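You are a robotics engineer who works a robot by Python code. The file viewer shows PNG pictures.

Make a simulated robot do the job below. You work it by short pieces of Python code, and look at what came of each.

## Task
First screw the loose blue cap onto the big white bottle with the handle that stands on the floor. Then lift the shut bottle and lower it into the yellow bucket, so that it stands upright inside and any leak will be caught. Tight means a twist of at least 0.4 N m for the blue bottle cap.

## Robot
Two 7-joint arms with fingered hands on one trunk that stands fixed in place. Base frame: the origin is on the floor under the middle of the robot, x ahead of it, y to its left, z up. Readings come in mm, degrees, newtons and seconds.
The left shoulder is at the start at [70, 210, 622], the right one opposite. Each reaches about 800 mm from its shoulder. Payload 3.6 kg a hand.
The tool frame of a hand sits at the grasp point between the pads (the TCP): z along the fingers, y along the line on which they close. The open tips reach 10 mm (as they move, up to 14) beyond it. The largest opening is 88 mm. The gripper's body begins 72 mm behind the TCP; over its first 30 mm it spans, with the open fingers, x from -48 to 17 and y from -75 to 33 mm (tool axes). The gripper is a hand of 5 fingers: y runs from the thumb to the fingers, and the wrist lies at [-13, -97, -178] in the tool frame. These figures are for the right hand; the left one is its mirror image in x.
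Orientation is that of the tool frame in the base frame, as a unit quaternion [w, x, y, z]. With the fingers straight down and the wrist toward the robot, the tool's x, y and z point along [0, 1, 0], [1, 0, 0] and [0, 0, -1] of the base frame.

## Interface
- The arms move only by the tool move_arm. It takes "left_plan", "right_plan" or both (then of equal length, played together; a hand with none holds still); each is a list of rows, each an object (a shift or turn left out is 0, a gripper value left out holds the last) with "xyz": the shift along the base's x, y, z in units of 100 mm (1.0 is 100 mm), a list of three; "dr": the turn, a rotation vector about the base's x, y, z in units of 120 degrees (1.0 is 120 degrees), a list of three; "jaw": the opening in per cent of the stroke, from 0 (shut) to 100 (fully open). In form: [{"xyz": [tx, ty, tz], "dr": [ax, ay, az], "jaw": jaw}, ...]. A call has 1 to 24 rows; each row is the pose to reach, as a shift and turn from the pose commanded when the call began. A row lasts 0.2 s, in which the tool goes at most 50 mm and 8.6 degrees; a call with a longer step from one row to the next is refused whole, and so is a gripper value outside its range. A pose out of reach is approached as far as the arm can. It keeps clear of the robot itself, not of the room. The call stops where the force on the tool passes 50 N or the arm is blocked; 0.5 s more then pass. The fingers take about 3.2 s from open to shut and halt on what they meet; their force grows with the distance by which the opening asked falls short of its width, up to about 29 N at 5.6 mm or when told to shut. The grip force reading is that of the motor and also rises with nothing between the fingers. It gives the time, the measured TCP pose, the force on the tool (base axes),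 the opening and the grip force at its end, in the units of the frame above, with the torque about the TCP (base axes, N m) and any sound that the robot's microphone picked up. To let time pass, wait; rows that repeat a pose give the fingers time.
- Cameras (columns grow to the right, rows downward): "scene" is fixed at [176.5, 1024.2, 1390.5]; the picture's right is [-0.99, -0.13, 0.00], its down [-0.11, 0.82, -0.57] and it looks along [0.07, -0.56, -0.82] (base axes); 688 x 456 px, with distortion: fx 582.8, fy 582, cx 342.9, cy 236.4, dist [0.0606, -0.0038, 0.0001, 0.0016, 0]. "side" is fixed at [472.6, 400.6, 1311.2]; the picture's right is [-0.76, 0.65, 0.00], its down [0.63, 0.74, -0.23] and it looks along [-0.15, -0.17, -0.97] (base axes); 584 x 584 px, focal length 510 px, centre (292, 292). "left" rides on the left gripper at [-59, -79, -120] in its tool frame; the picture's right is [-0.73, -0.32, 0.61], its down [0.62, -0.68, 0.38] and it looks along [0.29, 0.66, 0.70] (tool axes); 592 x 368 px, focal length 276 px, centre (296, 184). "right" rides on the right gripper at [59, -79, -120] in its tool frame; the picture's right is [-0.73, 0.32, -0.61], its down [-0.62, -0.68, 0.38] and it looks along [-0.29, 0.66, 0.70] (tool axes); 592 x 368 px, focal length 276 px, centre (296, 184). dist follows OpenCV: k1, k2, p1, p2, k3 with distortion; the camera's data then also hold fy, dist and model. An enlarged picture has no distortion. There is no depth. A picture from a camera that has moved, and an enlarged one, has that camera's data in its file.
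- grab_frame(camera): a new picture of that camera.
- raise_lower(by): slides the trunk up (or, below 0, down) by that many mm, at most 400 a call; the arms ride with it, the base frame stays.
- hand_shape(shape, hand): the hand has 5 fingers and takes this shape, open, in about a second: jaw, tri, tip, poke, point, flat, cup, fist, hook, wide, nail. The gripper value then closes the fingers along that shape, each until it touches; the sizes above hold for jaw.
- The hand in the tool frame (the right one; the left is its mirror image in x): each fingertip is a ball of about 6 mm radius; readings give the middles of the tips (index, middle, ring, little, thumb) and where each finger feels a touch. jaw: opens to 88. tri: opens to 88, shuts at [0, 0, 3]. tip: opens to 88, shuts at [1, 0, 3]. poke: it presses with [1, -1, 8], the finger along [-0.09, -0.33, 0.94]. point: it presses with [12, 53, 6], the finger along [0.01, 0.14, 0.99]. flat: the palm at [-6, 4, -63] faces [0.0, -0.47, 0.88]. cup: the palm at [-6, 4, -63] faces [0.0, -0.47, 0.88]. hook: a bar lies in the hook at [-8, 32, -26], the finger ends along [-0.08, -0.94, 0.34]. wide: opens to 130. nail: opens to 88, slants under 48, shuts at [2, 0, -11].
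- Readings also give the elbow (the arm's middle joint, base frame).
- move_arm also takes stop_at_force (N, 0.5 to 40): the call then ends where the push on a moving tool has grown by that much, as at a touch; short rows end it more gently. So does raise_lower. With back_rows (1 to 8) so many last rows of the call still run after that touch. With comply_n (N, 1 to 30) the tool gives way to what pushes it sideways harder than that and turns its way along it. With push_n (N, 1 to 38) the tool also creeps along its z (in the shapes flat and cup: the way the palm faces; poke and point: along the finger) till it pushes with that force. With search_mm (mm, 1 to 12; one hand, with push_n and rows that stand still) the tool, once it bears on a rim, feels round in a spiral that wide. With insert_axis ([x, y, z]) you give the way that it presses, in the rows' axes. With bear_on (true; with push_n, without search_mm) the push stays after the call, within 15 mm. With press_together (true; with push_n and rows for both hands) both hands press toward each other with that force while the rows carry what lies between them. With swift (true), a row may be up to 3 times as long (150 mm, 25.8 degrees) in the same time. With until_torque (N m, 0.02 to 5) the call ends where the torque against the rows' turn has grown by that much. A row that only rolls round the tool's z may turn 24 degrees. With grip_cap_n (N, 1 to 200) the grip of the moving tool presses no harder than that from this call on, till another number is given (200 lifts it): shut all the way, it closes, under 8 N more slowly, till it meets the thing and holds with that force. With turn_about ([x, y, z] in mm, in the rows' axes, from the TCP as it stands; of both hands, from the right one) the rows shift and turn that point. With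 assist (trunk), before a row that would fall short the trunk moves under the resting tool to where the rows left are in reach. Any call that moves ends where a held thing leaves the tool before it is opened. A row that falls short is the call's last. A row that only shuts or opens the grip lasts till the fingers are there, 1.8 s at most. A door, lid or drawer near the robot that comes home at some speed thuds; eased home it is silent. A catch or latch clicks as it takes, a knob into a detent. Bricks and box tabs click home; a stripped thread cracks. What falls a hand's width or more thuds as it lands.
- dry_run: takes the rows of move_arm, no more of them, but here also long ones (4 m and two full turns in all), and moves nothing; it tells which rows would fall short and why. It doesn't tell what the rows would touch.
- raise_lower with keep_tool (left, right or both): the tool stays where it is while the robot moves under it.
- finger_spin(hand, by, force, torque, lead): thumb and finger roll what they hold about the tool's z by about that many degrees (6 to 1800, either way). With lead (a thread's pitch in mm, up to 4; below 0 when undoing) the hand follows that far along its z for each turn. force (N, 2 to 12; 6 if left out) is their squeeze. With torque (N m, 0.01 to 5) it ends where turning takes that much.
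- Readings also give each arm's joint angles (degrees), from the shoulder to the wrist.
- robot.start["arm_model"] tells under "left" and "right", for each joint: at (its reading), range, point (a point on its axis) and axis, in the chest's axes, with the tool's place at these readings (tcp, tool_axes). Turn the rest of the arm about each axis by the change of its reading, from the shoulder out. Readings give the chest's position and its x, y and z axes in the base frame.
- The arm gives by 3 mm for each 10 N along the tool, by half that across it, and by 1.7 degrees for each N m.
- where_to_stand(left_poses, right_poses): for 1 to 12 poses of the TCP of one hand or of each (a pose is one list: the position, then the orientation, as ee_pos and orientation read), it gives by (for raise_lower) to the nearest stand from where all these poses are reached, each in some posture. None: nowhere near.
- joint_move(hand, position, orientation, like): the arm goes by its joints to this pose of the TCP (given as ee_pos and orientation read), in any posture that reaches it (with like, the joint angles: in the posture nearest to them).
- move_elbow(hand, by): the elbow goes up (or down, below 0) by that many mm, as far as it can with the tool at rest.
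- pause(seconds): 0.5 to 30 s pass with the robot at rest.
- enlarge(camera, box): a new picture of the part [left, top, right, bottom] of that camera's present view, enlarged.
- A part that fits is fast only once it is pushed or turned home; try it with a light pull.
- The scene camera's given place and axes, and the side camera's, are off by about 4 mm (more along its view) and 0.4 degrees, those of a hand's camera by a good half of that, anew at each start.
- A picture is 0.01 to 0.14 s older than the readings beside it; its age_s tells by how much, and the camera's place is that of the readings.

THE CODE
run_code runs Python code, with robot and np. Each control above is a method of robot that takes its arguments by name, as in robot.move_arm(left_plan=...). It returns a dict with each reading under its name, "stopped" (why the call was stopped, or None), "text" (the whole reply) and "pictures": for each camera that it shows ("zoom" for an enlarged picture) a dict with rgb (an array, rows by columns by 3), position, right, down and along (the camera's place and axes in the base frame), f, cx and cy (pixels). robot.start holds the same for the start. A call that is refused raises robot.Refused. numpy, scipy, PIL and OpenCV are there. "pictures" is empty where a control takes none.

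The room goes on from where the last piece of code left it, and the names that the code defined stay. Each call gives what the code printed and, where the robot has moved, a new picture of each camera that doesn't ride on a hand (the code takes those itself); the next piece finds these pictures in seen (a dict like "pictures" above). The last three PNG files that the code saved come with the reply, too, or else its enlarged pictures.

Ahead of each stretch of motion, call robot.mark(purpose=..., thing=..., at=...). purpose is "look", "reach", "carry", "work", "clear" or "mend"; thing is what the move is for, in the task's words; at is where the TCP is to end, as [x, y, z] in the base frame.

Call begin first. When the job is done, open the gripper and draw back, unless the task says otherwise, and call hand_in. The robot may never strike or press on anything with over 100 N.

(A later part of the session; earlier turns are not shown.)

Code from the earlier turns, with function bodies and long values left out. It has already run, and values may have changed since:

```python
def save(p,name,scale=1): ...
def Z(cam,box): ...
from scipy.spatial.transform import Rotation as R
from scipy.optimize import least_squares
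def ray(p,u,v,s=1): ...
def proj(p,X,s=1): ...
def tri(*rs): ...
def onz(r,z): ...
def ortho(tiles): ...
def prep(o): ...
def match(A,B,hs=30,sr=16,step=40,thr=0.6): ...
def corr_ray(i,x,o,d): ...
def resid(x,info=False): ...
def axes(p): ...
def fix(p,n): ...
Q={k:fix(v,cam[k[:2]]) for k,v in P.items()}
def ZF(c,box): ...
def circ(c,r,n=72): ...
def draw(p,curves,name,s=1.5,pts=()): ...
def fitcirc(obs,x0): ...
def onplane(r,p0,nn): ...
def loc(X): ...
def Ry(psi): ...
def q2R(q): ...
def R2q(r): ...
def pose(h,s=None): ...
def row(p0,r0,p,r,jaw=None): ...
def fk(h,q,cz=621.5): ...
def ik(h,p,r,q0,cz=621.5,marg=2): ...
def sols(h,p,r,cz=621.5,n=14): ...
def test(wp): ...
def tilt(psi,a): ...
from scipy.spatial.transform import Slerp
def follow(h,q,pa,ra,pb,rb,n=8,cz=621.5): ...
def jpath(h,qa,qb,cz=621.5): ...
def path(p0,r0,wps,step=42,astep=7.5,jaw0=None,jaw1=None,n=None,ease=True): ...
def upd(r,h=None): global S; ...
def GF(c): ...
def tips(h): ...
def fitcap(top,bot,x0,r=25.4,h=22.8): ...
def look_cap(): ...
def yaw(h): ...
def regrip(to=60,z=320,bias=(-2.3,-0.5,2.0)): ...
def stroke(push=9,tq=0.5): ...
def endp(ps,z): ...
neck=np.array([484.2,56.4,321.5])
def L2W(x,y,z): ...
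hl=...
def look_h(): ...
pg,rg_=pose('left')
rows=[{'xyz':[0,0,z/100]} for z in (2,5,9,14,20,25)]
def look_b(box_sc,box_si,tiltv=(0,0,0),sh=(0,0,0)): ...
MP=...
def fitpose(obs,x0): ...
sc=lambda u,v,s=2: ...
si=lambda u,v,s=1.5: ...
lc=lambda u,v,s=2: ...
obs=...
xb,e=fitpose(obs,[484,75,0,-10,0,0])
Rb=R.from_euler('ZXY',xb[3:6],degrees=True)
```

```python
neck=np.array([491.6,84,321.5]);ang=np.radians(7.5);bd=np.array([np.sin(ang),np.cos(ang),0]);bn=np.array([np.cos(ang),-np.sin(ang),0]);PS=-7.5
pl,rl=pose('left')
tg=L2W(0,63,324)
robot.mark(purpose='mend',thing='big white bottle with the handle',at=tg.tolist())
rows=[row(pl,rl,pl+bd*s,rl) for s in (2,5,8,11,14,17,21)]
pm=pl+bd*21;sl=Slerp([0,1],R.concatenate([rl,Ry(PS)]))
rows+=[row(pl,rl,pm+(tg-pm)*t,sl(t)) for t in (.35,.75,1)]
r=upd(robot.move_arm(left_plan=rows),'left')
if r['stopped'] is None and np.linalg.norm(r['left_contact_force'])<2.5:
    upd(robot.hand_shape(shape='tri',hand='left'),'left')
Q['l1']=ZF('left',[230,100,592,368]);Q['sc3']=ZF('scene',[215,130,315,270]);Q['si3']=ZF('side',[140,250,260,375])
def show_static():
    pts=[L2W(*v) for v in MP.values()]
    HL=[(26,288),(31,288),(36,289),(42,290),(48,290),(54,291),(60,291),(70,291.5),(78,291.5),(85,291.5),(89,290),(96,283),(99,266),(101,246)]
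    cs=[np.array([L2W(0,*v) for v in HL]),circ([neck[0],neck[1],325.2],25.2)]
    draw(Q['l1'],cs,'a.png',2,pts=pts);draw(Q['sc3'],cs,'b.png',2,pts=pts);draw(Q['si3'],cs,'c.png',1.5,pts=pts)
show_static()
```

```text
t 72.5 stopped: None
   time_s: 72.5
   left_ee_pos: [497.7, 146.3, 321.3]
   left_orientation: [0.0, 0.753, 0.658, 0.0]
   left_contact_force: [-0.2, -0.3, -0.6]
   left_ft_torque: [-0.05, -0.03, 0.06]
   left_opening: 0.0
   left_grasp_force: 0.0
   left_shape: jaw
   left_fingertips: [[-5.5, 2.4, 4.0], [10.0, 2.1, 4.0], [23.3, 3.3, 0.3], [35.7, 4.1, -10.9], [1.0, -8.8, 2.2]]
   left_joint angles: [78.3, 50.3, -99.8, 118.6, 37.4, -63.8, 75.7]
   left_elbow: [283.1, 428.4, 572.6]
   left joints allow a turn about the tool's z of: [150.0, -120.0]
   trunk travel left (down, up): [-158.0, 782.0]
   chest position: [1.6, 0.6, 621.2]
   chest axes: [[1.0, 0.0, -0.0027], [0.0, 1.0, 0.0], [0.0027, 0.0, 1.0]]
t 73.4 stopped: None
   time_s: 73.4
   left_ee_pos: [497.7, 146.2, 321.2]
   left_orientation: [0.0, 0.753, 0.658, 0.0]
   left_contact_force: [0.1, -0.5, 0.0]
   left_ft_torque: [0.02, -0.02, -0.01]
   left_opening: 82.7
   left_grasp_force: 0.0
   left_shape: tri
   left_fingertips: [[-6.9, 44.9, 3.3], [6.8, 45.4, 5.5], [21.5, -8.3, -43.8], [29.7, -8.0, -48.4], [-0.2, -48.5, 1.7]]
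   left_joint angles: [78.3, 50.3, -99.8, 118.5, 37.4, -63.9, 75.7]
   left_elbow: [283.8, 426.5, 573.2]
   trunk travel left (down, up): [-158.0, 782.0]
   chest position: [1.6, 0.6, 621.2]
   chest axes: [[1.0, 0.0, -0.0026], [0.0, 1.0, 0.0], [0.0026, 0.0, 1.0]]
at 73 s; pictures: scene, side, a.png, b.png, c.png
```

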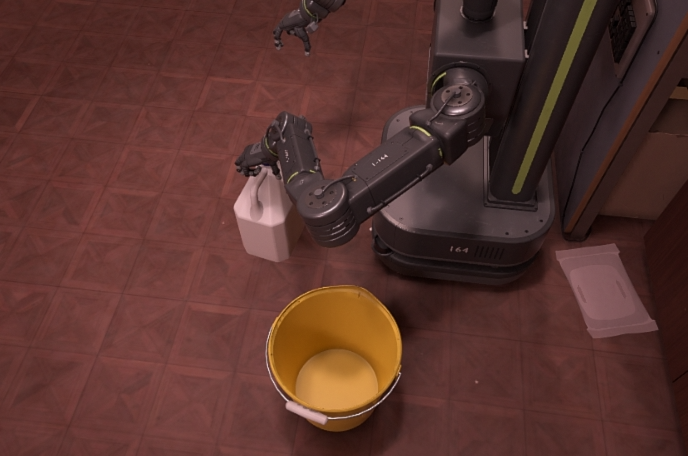

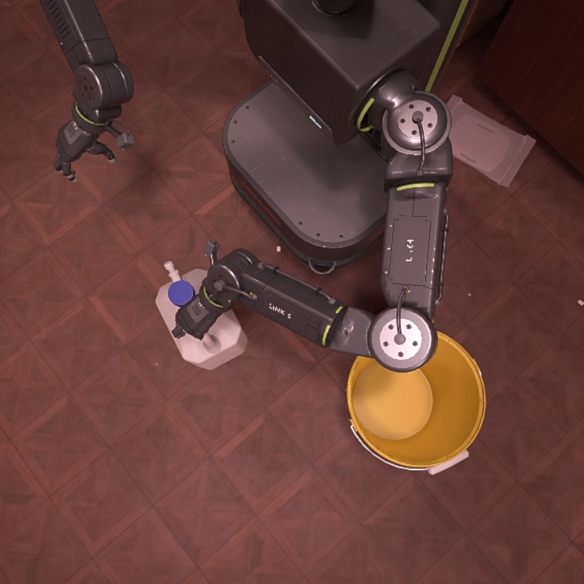

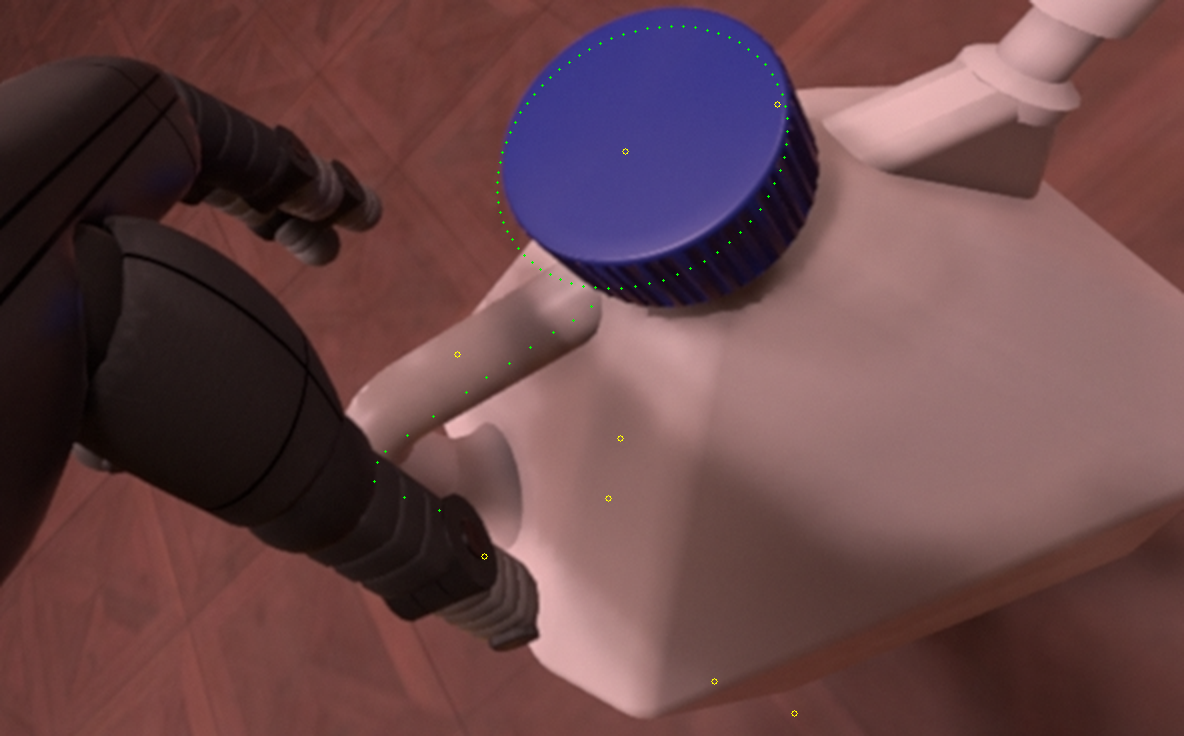

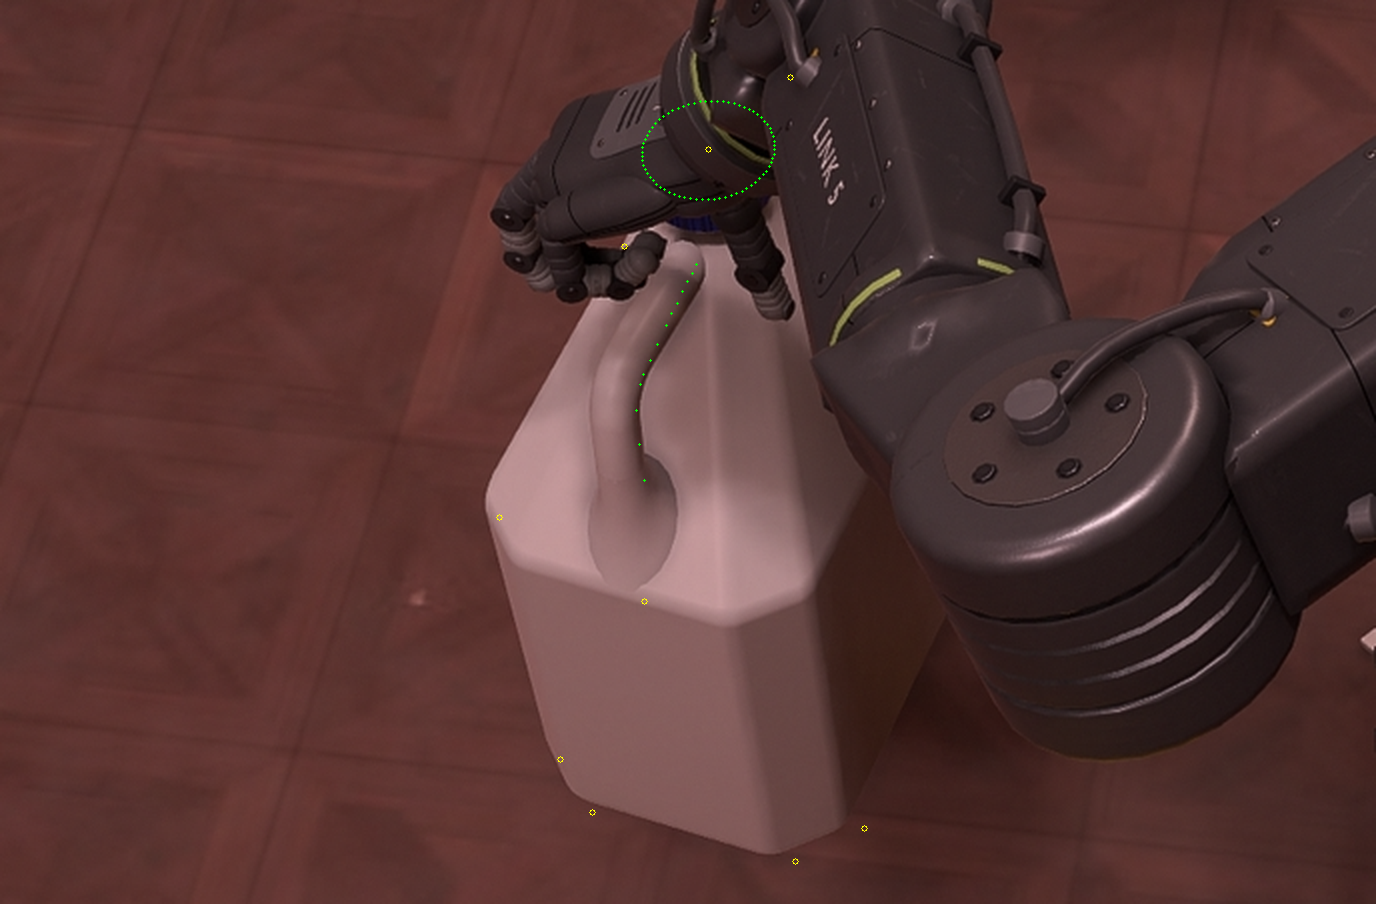

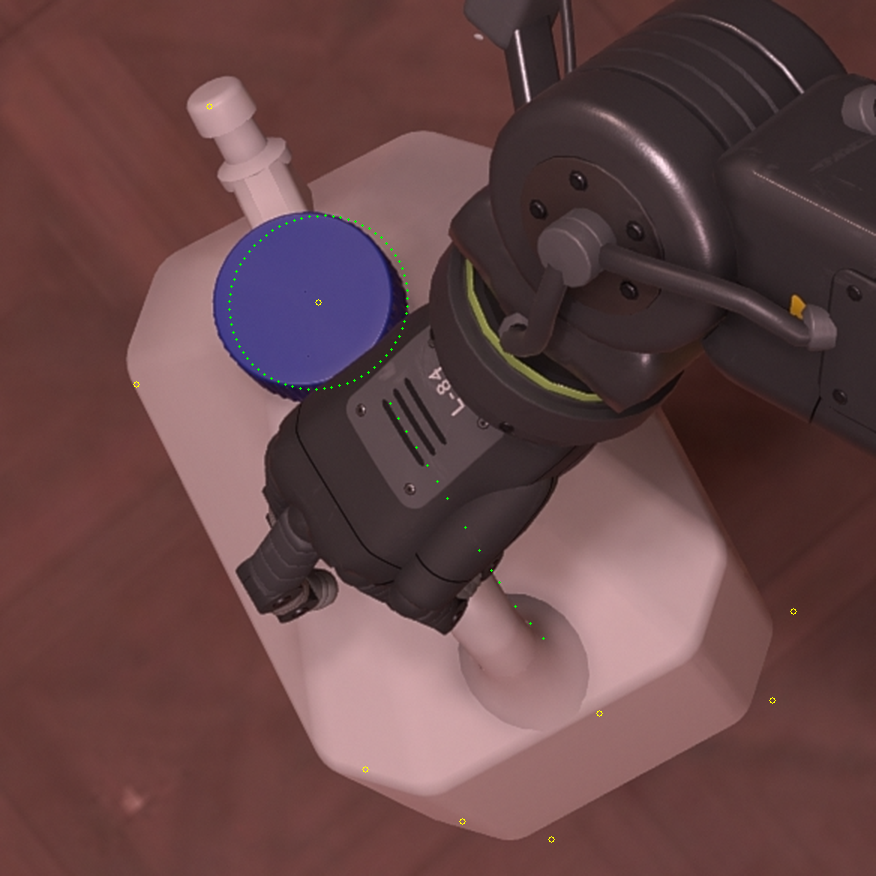

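```python
obs=[('foot',sc(622,588)),('foot',si(557,727)),('spout',si(215,90)),('b1',sc(545,733)),('b2',sc(576,794)),('b3',sc(770,854)),('b4',sc(844,825)),('b1',si(432,818)),('b2',si(515,840)),('b3',si(748,716)),('b4',si(772,628)),('s1',sc(486,497)),('s1',si(325,767)),('s8',si(127,365)),('cap',lc(627,134)),('cap',si(303,298))]
xb,e=fitpose(obs,[484,75,0,-10,0,0]);print(xb,e)
Rb=R.from_euler('ZXY',xb[3:6],degrees=True)
print(Rb.apply([[0,0,325],[0,63,290]])+xb[:3])
pl,rl=pose('left')
for nm,(u,v) in dict(pip=(570,290),dip=(620,288),tip=(650,245),under=(600,298)).items():
    X=onplane(sc(u,v),pl+rl.apply([36 if nm in('pip','dip') else 31,0,0]),rl.apply([1,0,0]));print(nm,rl.inv().apply(X-pl))
Q['sc4']=ZF('scene',[230,150,290,195]);draw(Q['sc4'],[],'a.png',1.5,pts=tips('left'));
Q['r4']=GF('right');save(Q['r4'],'b.png',2)
```

```text
[493.64  80.65   1.4  -11.53  -0.1    0.04] [0.89 2.19 1.05 2.63 1.17 0.38 0.73 1.41 0.09 0.68 0.5  0.8  1.09 0.88 0.89 0.57]
[[493.98  81.16 326.4 ]
 [506.53 142.84 291.29]]
pip [ 36.    17.55 -29.52]
dip [ 36.    -2.67 -36.86]
tip [ 31.   -15.11 -58.46]
under [ 31.     8.94 -21.99]
at 73 s; pictures: a.png, b.png
```

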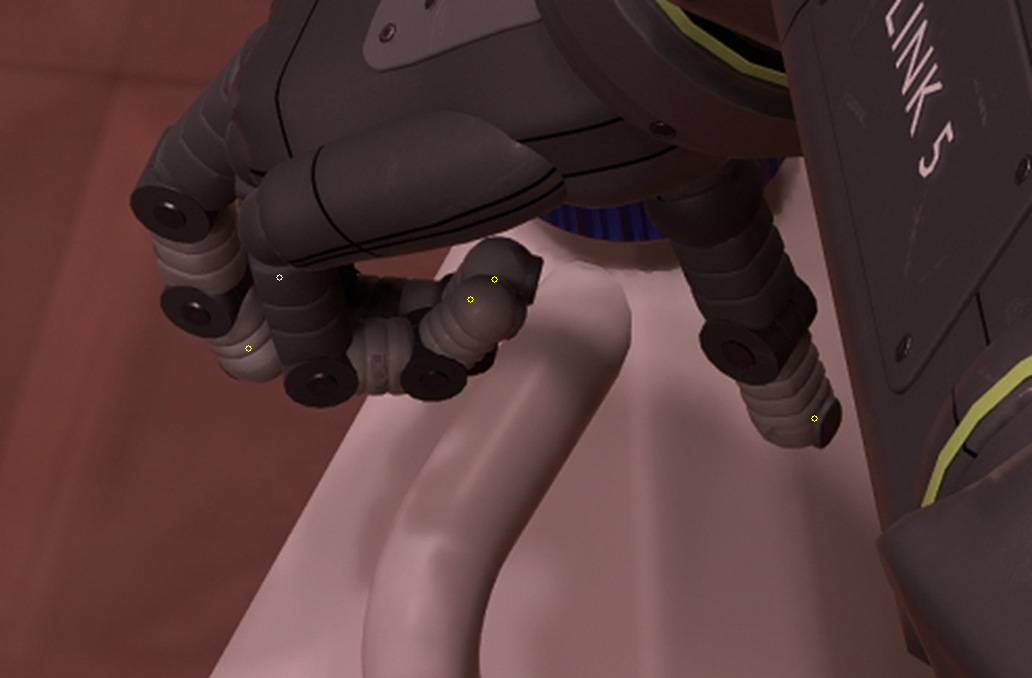

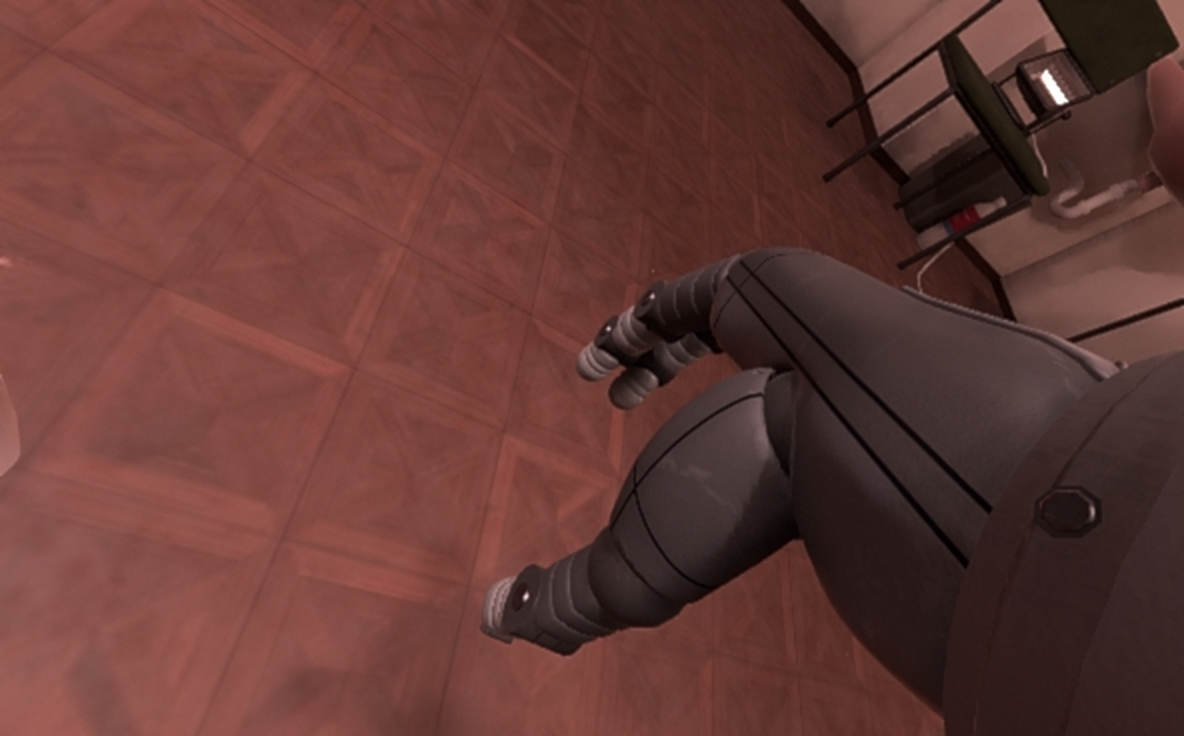

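```python
neck=np.array([493.8,80.2,321.5]);ang=np.radians(11.5);bd=np.array([np.sin(ang),np.cos(ang),0]);bn=np.array([np.cos(ang),-np.sin(ang),0]);PS=-11.5
pl,rl=pose('left')
tg=L2W(0,63,274)
robot.mark(purpose='reach',thing='big white bottle with the handle',at=tg.tolist())
sl=Slerp([0,1],R.concatenate([rl,Ry(PS)]))
ts=np.cumsum([5,5,5,5,5,5,5,4,3.5,2.5,2]);ts=ts/ts[-1]
rows=[]
for t in ts:
    k=min(1,t*2.5);p=pl+(tg-pl)*np.array([k,k,t]);rows.append(row(pl,rl,p,sl(k),jaw=max(42,94-62*t)))
upd(robot.move_arm(left_plan=rows,stop_at_force=4),'left')
print(loc(pose('left')[0]))
Q['l1']=ZF('left',[230,100,592,368]);Q['sc3']=ZF('scene',[225,145,300,215]);Q['si3']=ZF('side',[140,250,260,375])
show_static()
```

```text
t 76.2 stopped: None
   time_s: 76.2
   left_ee_pos: [506.2, 140.1, 274.7]
   left_orientation: [-0.002, 0.773, 0.634, -0.003]
   left_contact_force: [0.9, 0.4, 0.5]
   left_ft_torque: [0.01, -0.02, 0.0]
   left_opening: 36.1
   left_grasp_force: 0.0
   left_shape: tri
   left_fingertips: [[-6.7, 25.2, 4.3], [7.8, 23.9, 3.4], [21.6, -6.4, -45.8], [30.5, -7.5, -51.8], [0.0, -25.2, 1.7]]
   left_joint angles: [73.8, 47.4, -102.1, 111.6, 33.0, -56.4, 73.8]
   left_elbow: [289.2, 415.1, 555.5]
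   left joints allow a turn about the tool's z of: [40.0, -130.0]
   trunk travel left (down, up): [-158.0, 782.0]
   chest position: [1.6, 0.1, 621.9]
   chest axes: [[1.0, 0.0, -0.0027], [0.0, 1.0, 0.0], [0.0027, 0.0, 1.0]]
[  0.21  61.17 274.7 ]
at 76 s; pictures: scene, side, a.png, b.png, c.png
```

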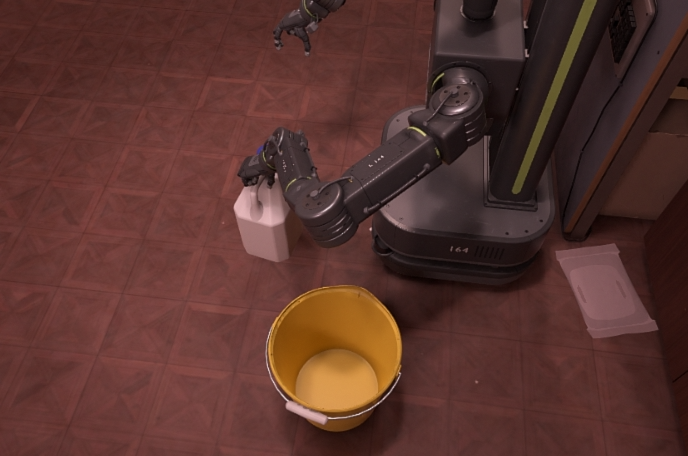

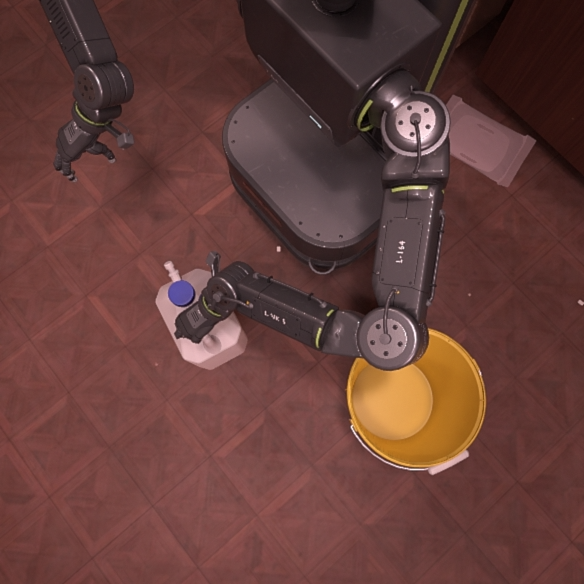

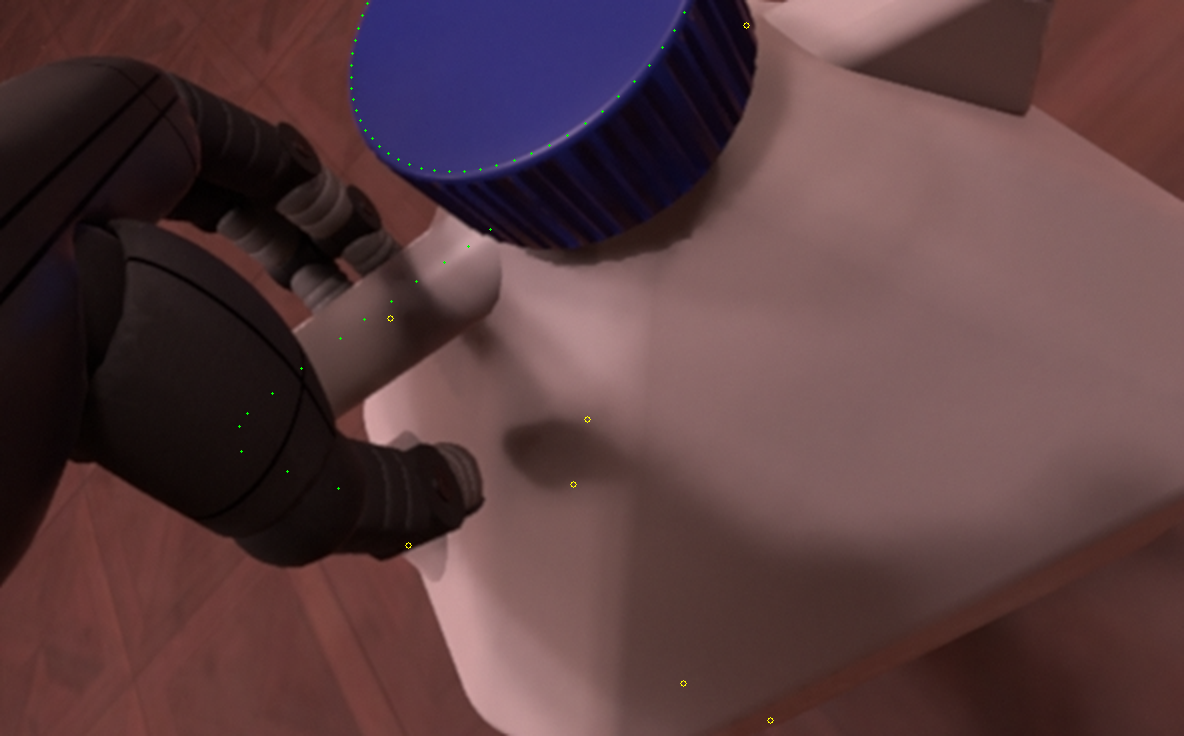

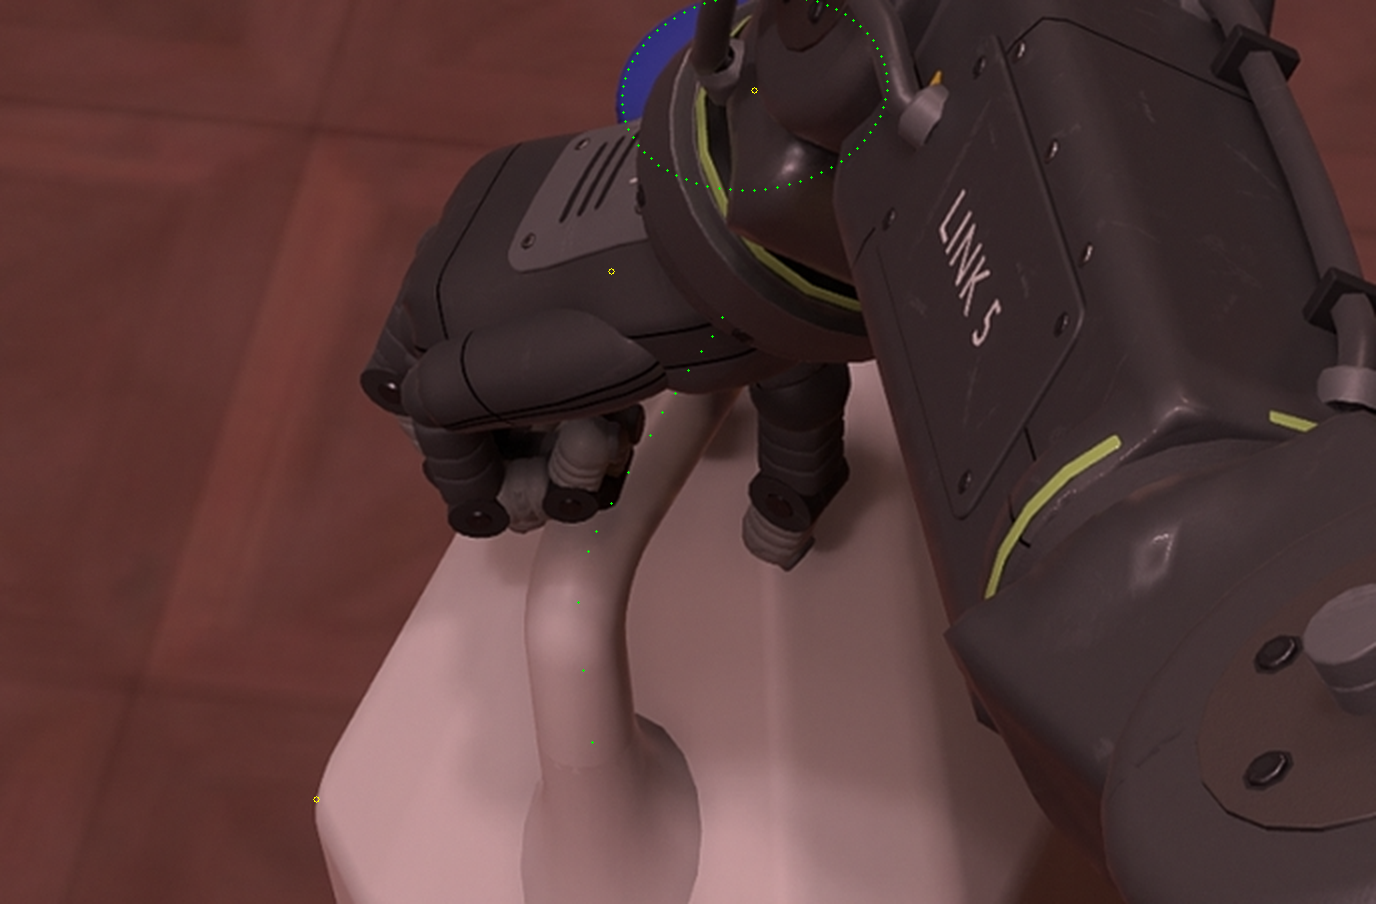

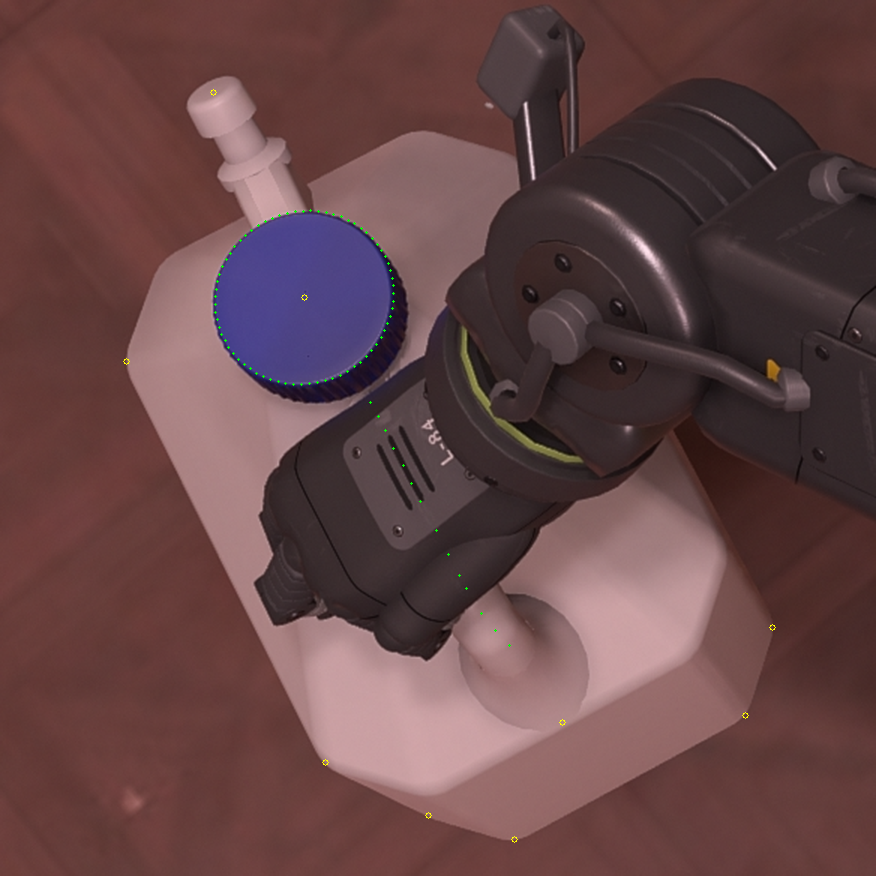

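```python
upd(robot.move_arm(left_plan=[{'jaw':0}]),'left')
print(loc(pose('left')[0]),[loc(t) for t in tips('left')])
Q['l1']=ZF('left',[230,130,450,320]);Q['sc3']=ZF('scene',[225,145,300,215]);Q['si3']=ZF('side',[140,250,260,375])
show_static()
```

```text
t 78.3 stopped: None
   time_s: 78.3
   left_ee_pos: [504.9, 140.4, 274.0]
   left_orientation: [-0.003, 0.773, 0.634, -0.003]
   left_contact_force: [-2.9, 2.5, -0.2]
   left_mean force: [-0.74, 0.91, 0.44]
   left_ft_torque: [0.01, 0.0, -0.01]
   left_opening: 5.4
   left_grasp_force: 12.5
   left_shape: tri
   left_fingertips: [[-6.8, 9.1, 1.2], [7.5, 1.2, 2.0], [20.9, -5.8, -51.4], [30.8, -6.4, -54.8], [-0.4, -4.1, 0.6]]
   left_touch: [[-7.3, 10.1, -6.9], [5.0, 3.4, -1.9], -, -, [-0.3, -4.0, -6.8]]
   left_joint angles: [73.6, 47.6, -102.2, 111.6, 32.8, -56.3, 73.9]
   left_elbow: [287.8, 419.3, 556.3]
   left joints allow a turn about the tool's z of: [40.0, -130.0]
   trunk travel left (down, up): [-158.0, 782.0]
   chest position: [1.6, 0.3, 621.8]
   chest axes: [[1.0, 0.0002, -0.0029], [-0.0002, 1.0, -0.0002], [0.0029, 0.0002, 1.0]]
[ -1.12  61.2  274.  ] [array([  7.99,  54.44, 272.73]), array([  0.03,  68.71, 271.98]), array([ -6.57,  82.13, 325.43]), array([ -7.18,  92.03, 328.83]), array([ -5.23,  60.79, 273.43])]
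at 78 s; pictures: scene, side, a.png, b.png, c.png
```

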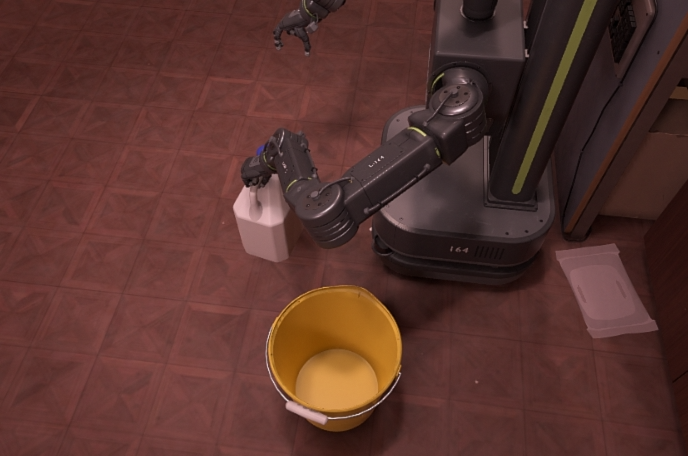

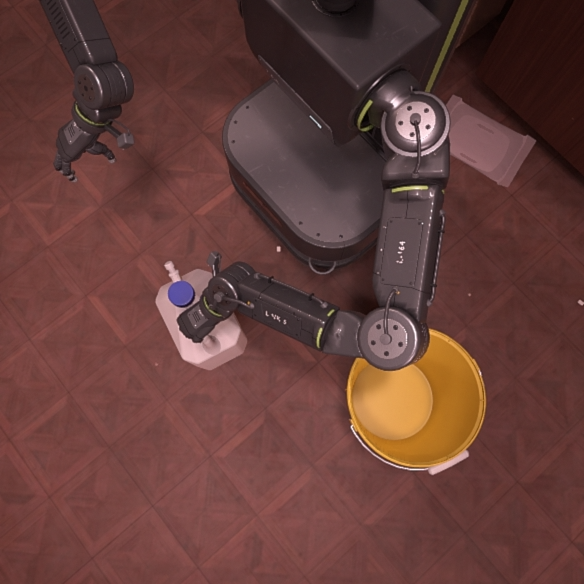

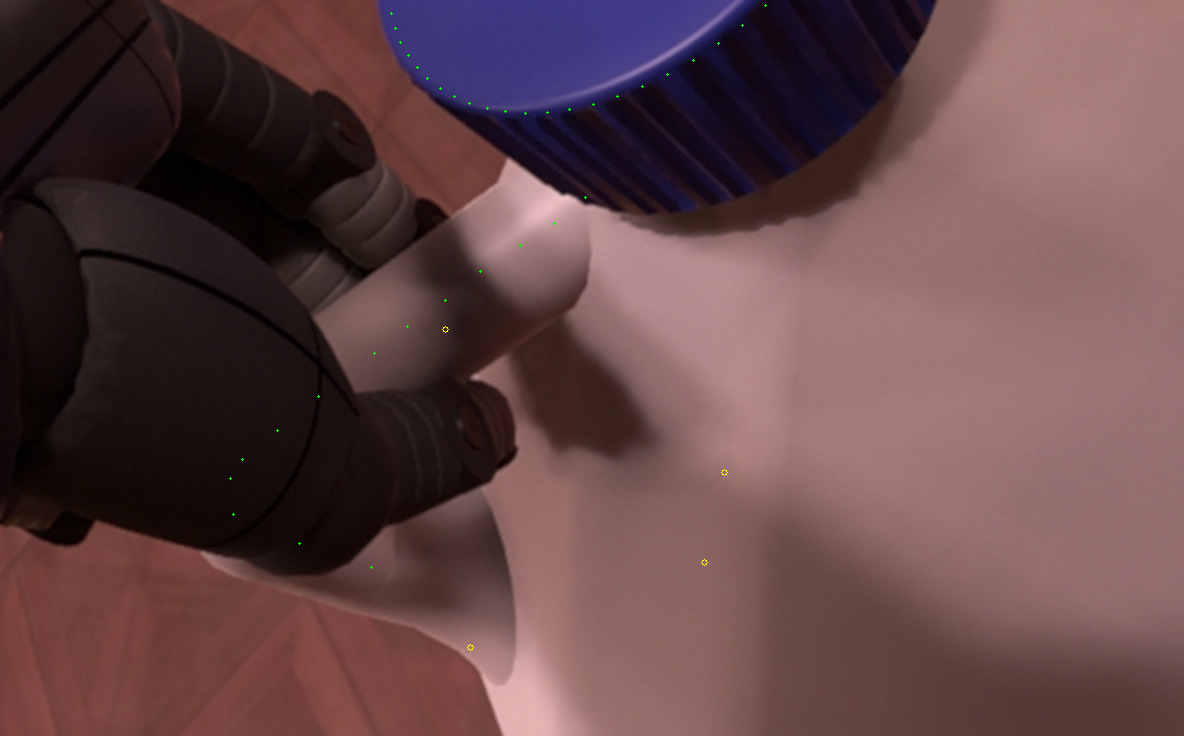

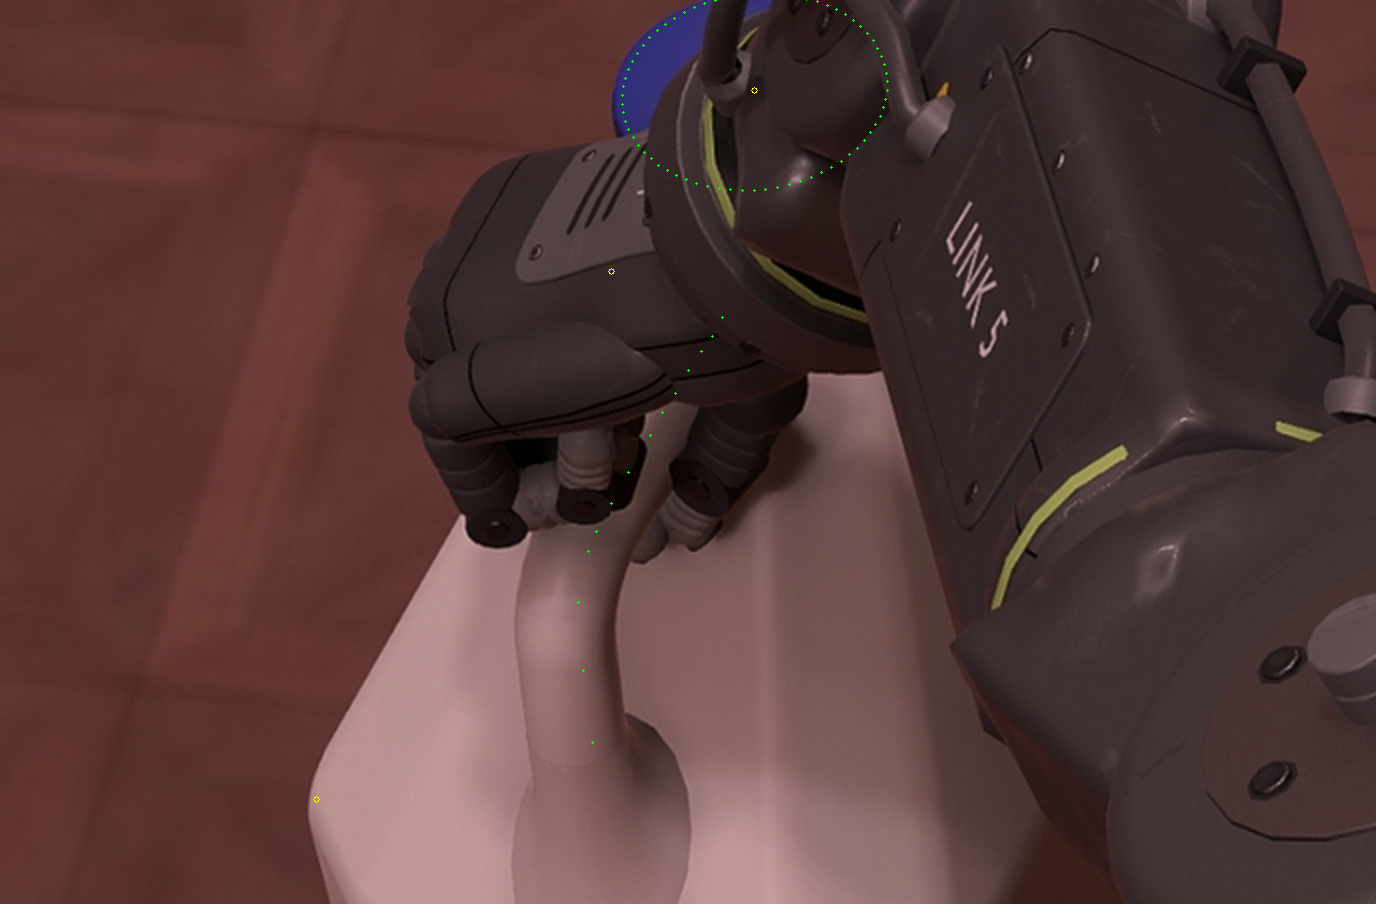

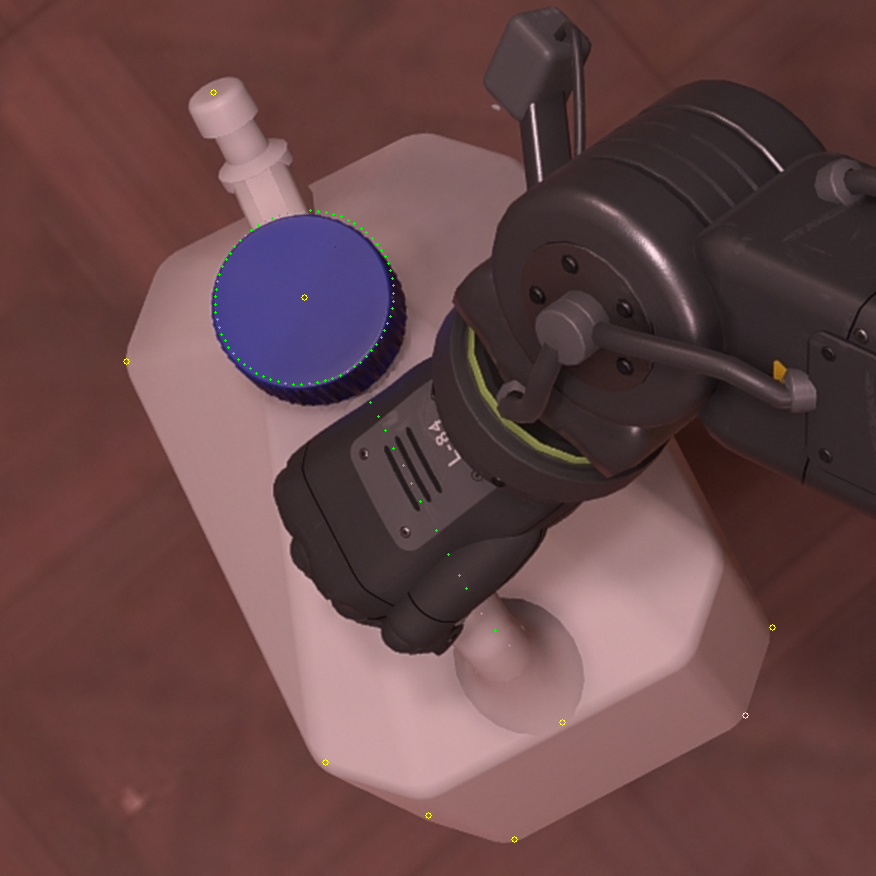

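```python
pg,rg_=pose('left')
neck=np.array([494.6,80.6,321.5]);ang=np.radians(12.3);bd=np.array([np.sin(ang),np.cos(ang),0]);bn=np.array([np.cos(ang),-np.sin(ang),0])
hl=np.array([L2W(0,y,z) for y,z in [(26,288),(31,288),(36,289),(42,290),(48,290),(54,291),(60,291),(70,291.5),(78,291.5),(85,291.5),(89,290),(96,283),(99,266),(101,246)]])
robot.mark(purpose='carry',thing='big white bottle with the handle',at=[255,570,282])
rows=[{'xyz':((bd*a+bn*c+[0,0,b])/100).tolist()} for a,b,c in [(0,1,.5),(0,3,1),(-1,5,1.5),(-3,7,2),(-6,9,2),(-10,11.5,2),(-15,14,2),(-20,16.5,2)]]
upd(robot.move_arm(left_plan=rows),'left')
print(loc(pose('left')[0]))
look_b([215,130,315,270],[140,250,260,375])
```

```text
t 80.8 stopped: None
   time_s: 80.8
   left_ee_pos: [503.3, 121.8, 289.7]
   left_orientation: [-0.004, 0.774, 0.633, -0.002]
   left_contact_force: [-0.1, 0.3, -20.0]
   left_ft_torque: [0.15, 0.08, -0.01]
   left_opening: 3.5
   left_grasp_force: 29.1
   left_shape: tri
   left_fingertips: [[-4.1, 9.3, 2.0], [8.0, 0.6, 1.3], [20.8, -2.3, -54.6], [30.9, -5.0, -58.5], [-2.8, -1.3, 0.5]]
   left_touch: [[-3.5, 11.9, -5.8], [7.1, 12.1, -11.7], -, -, [-3.1, -3.0, -8.8]]
   left_joint angles: [74.8, 45.4, -100.8, 113.3, 34.2, -60.4, 74.5]
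   left_elbow: [293.8, 407.4, 553.6]
   left joints allow a turn about the tool's z of: [40.0, -120.0]
   trunk travel left (down, up): [-158.0, 782.0]
   chest position: [2.7, 0.5, 623.0]
   chest axes: [[1.0, 0.0, -0.005], [0.0, 1.0, -0.0005], [0.005, 0.0005, 1.0]]
[ -0.28  42.11 289.7 ]
at 81 s; pictures: scene, side, a.png, b.png, c.png
```

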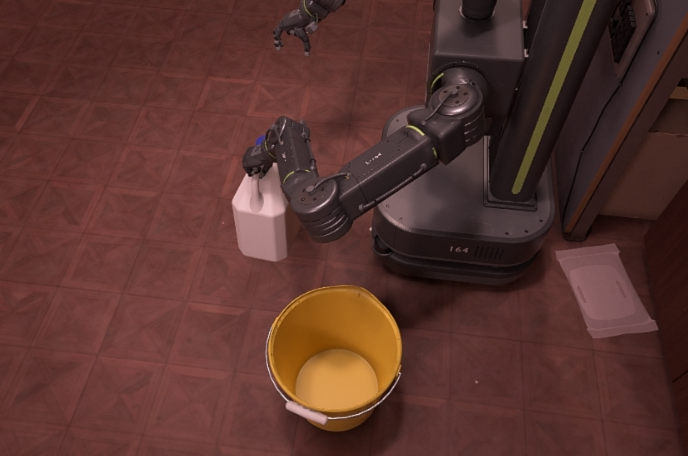

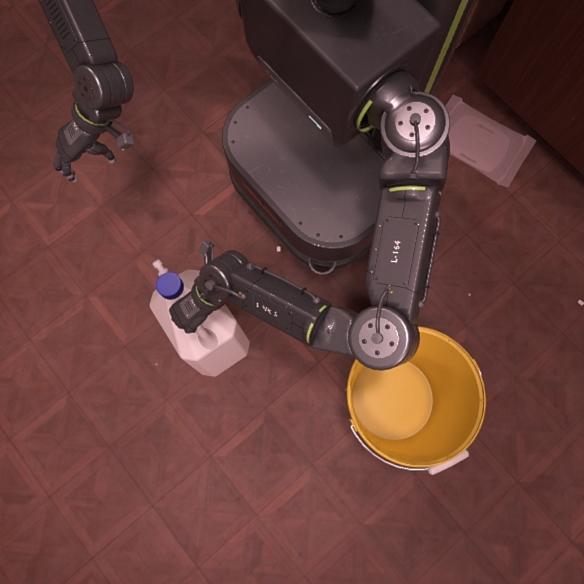

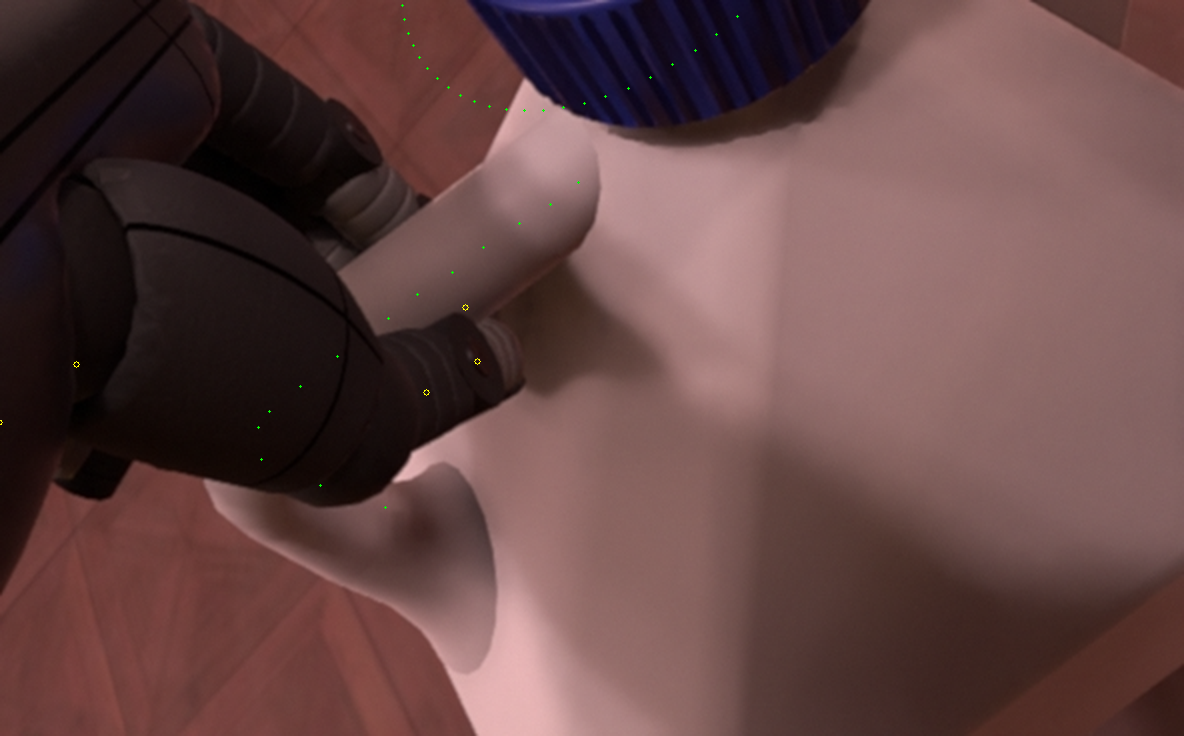

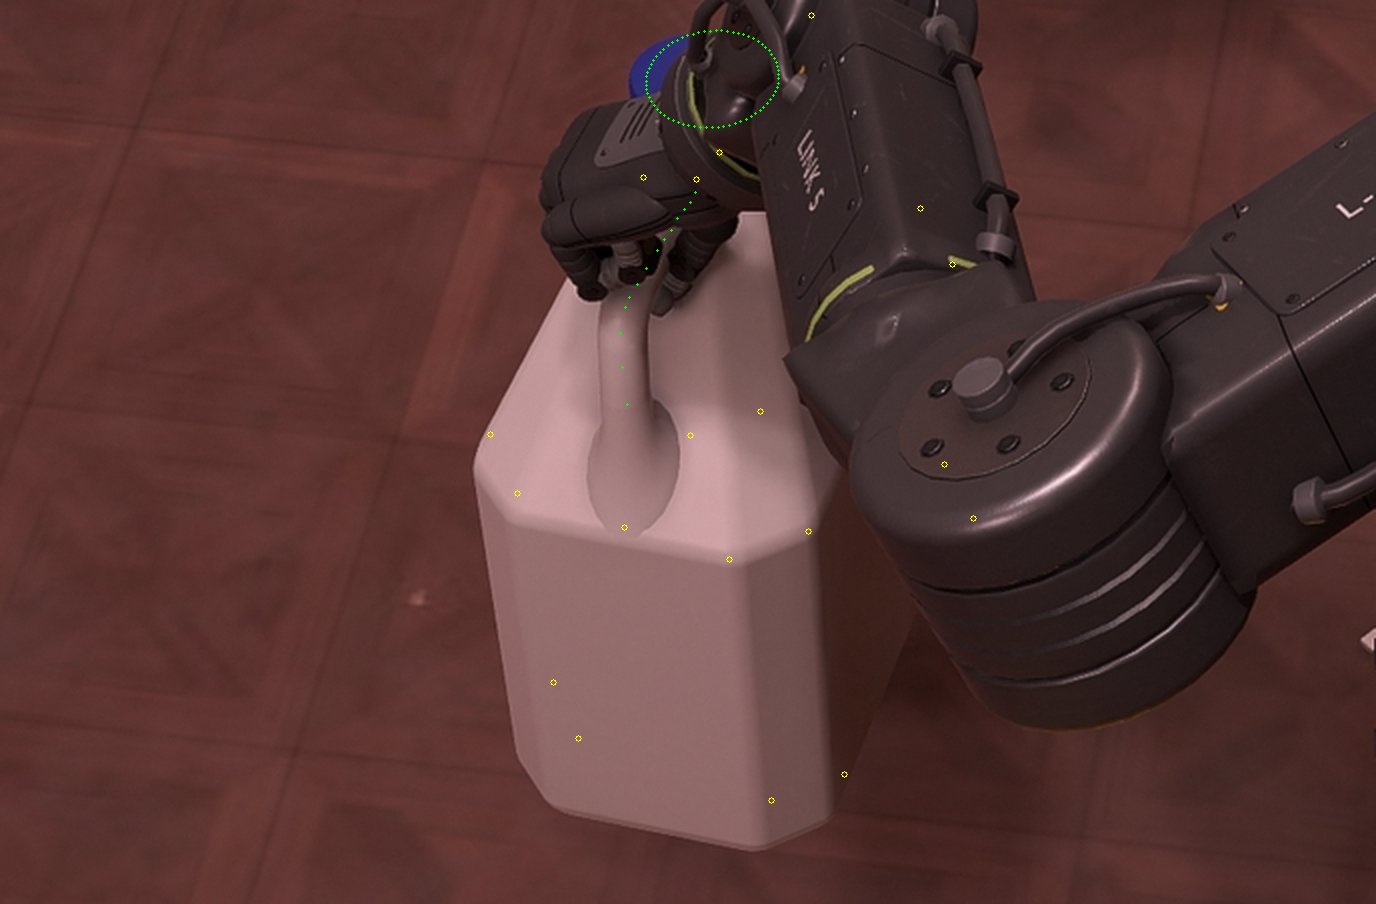

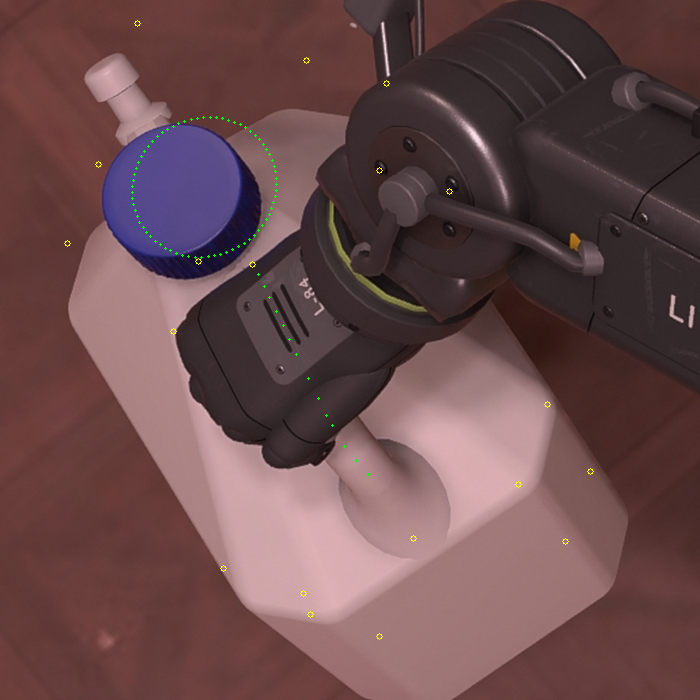

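```python
Q['l1']=ZF('left',[230,40,592,368]);Q['sc3']=ZF('scene',[215,130,315,270]);Q['si3']=ZF('side',[135,250,270,385])
save(Q['l1'],'a.png',2);save(Q['sc3'],'b.png',2);save(Q['si3'],'c.png',1.5)
```

```text
at 81 s; pictures: a.png, b.png, c.png
```

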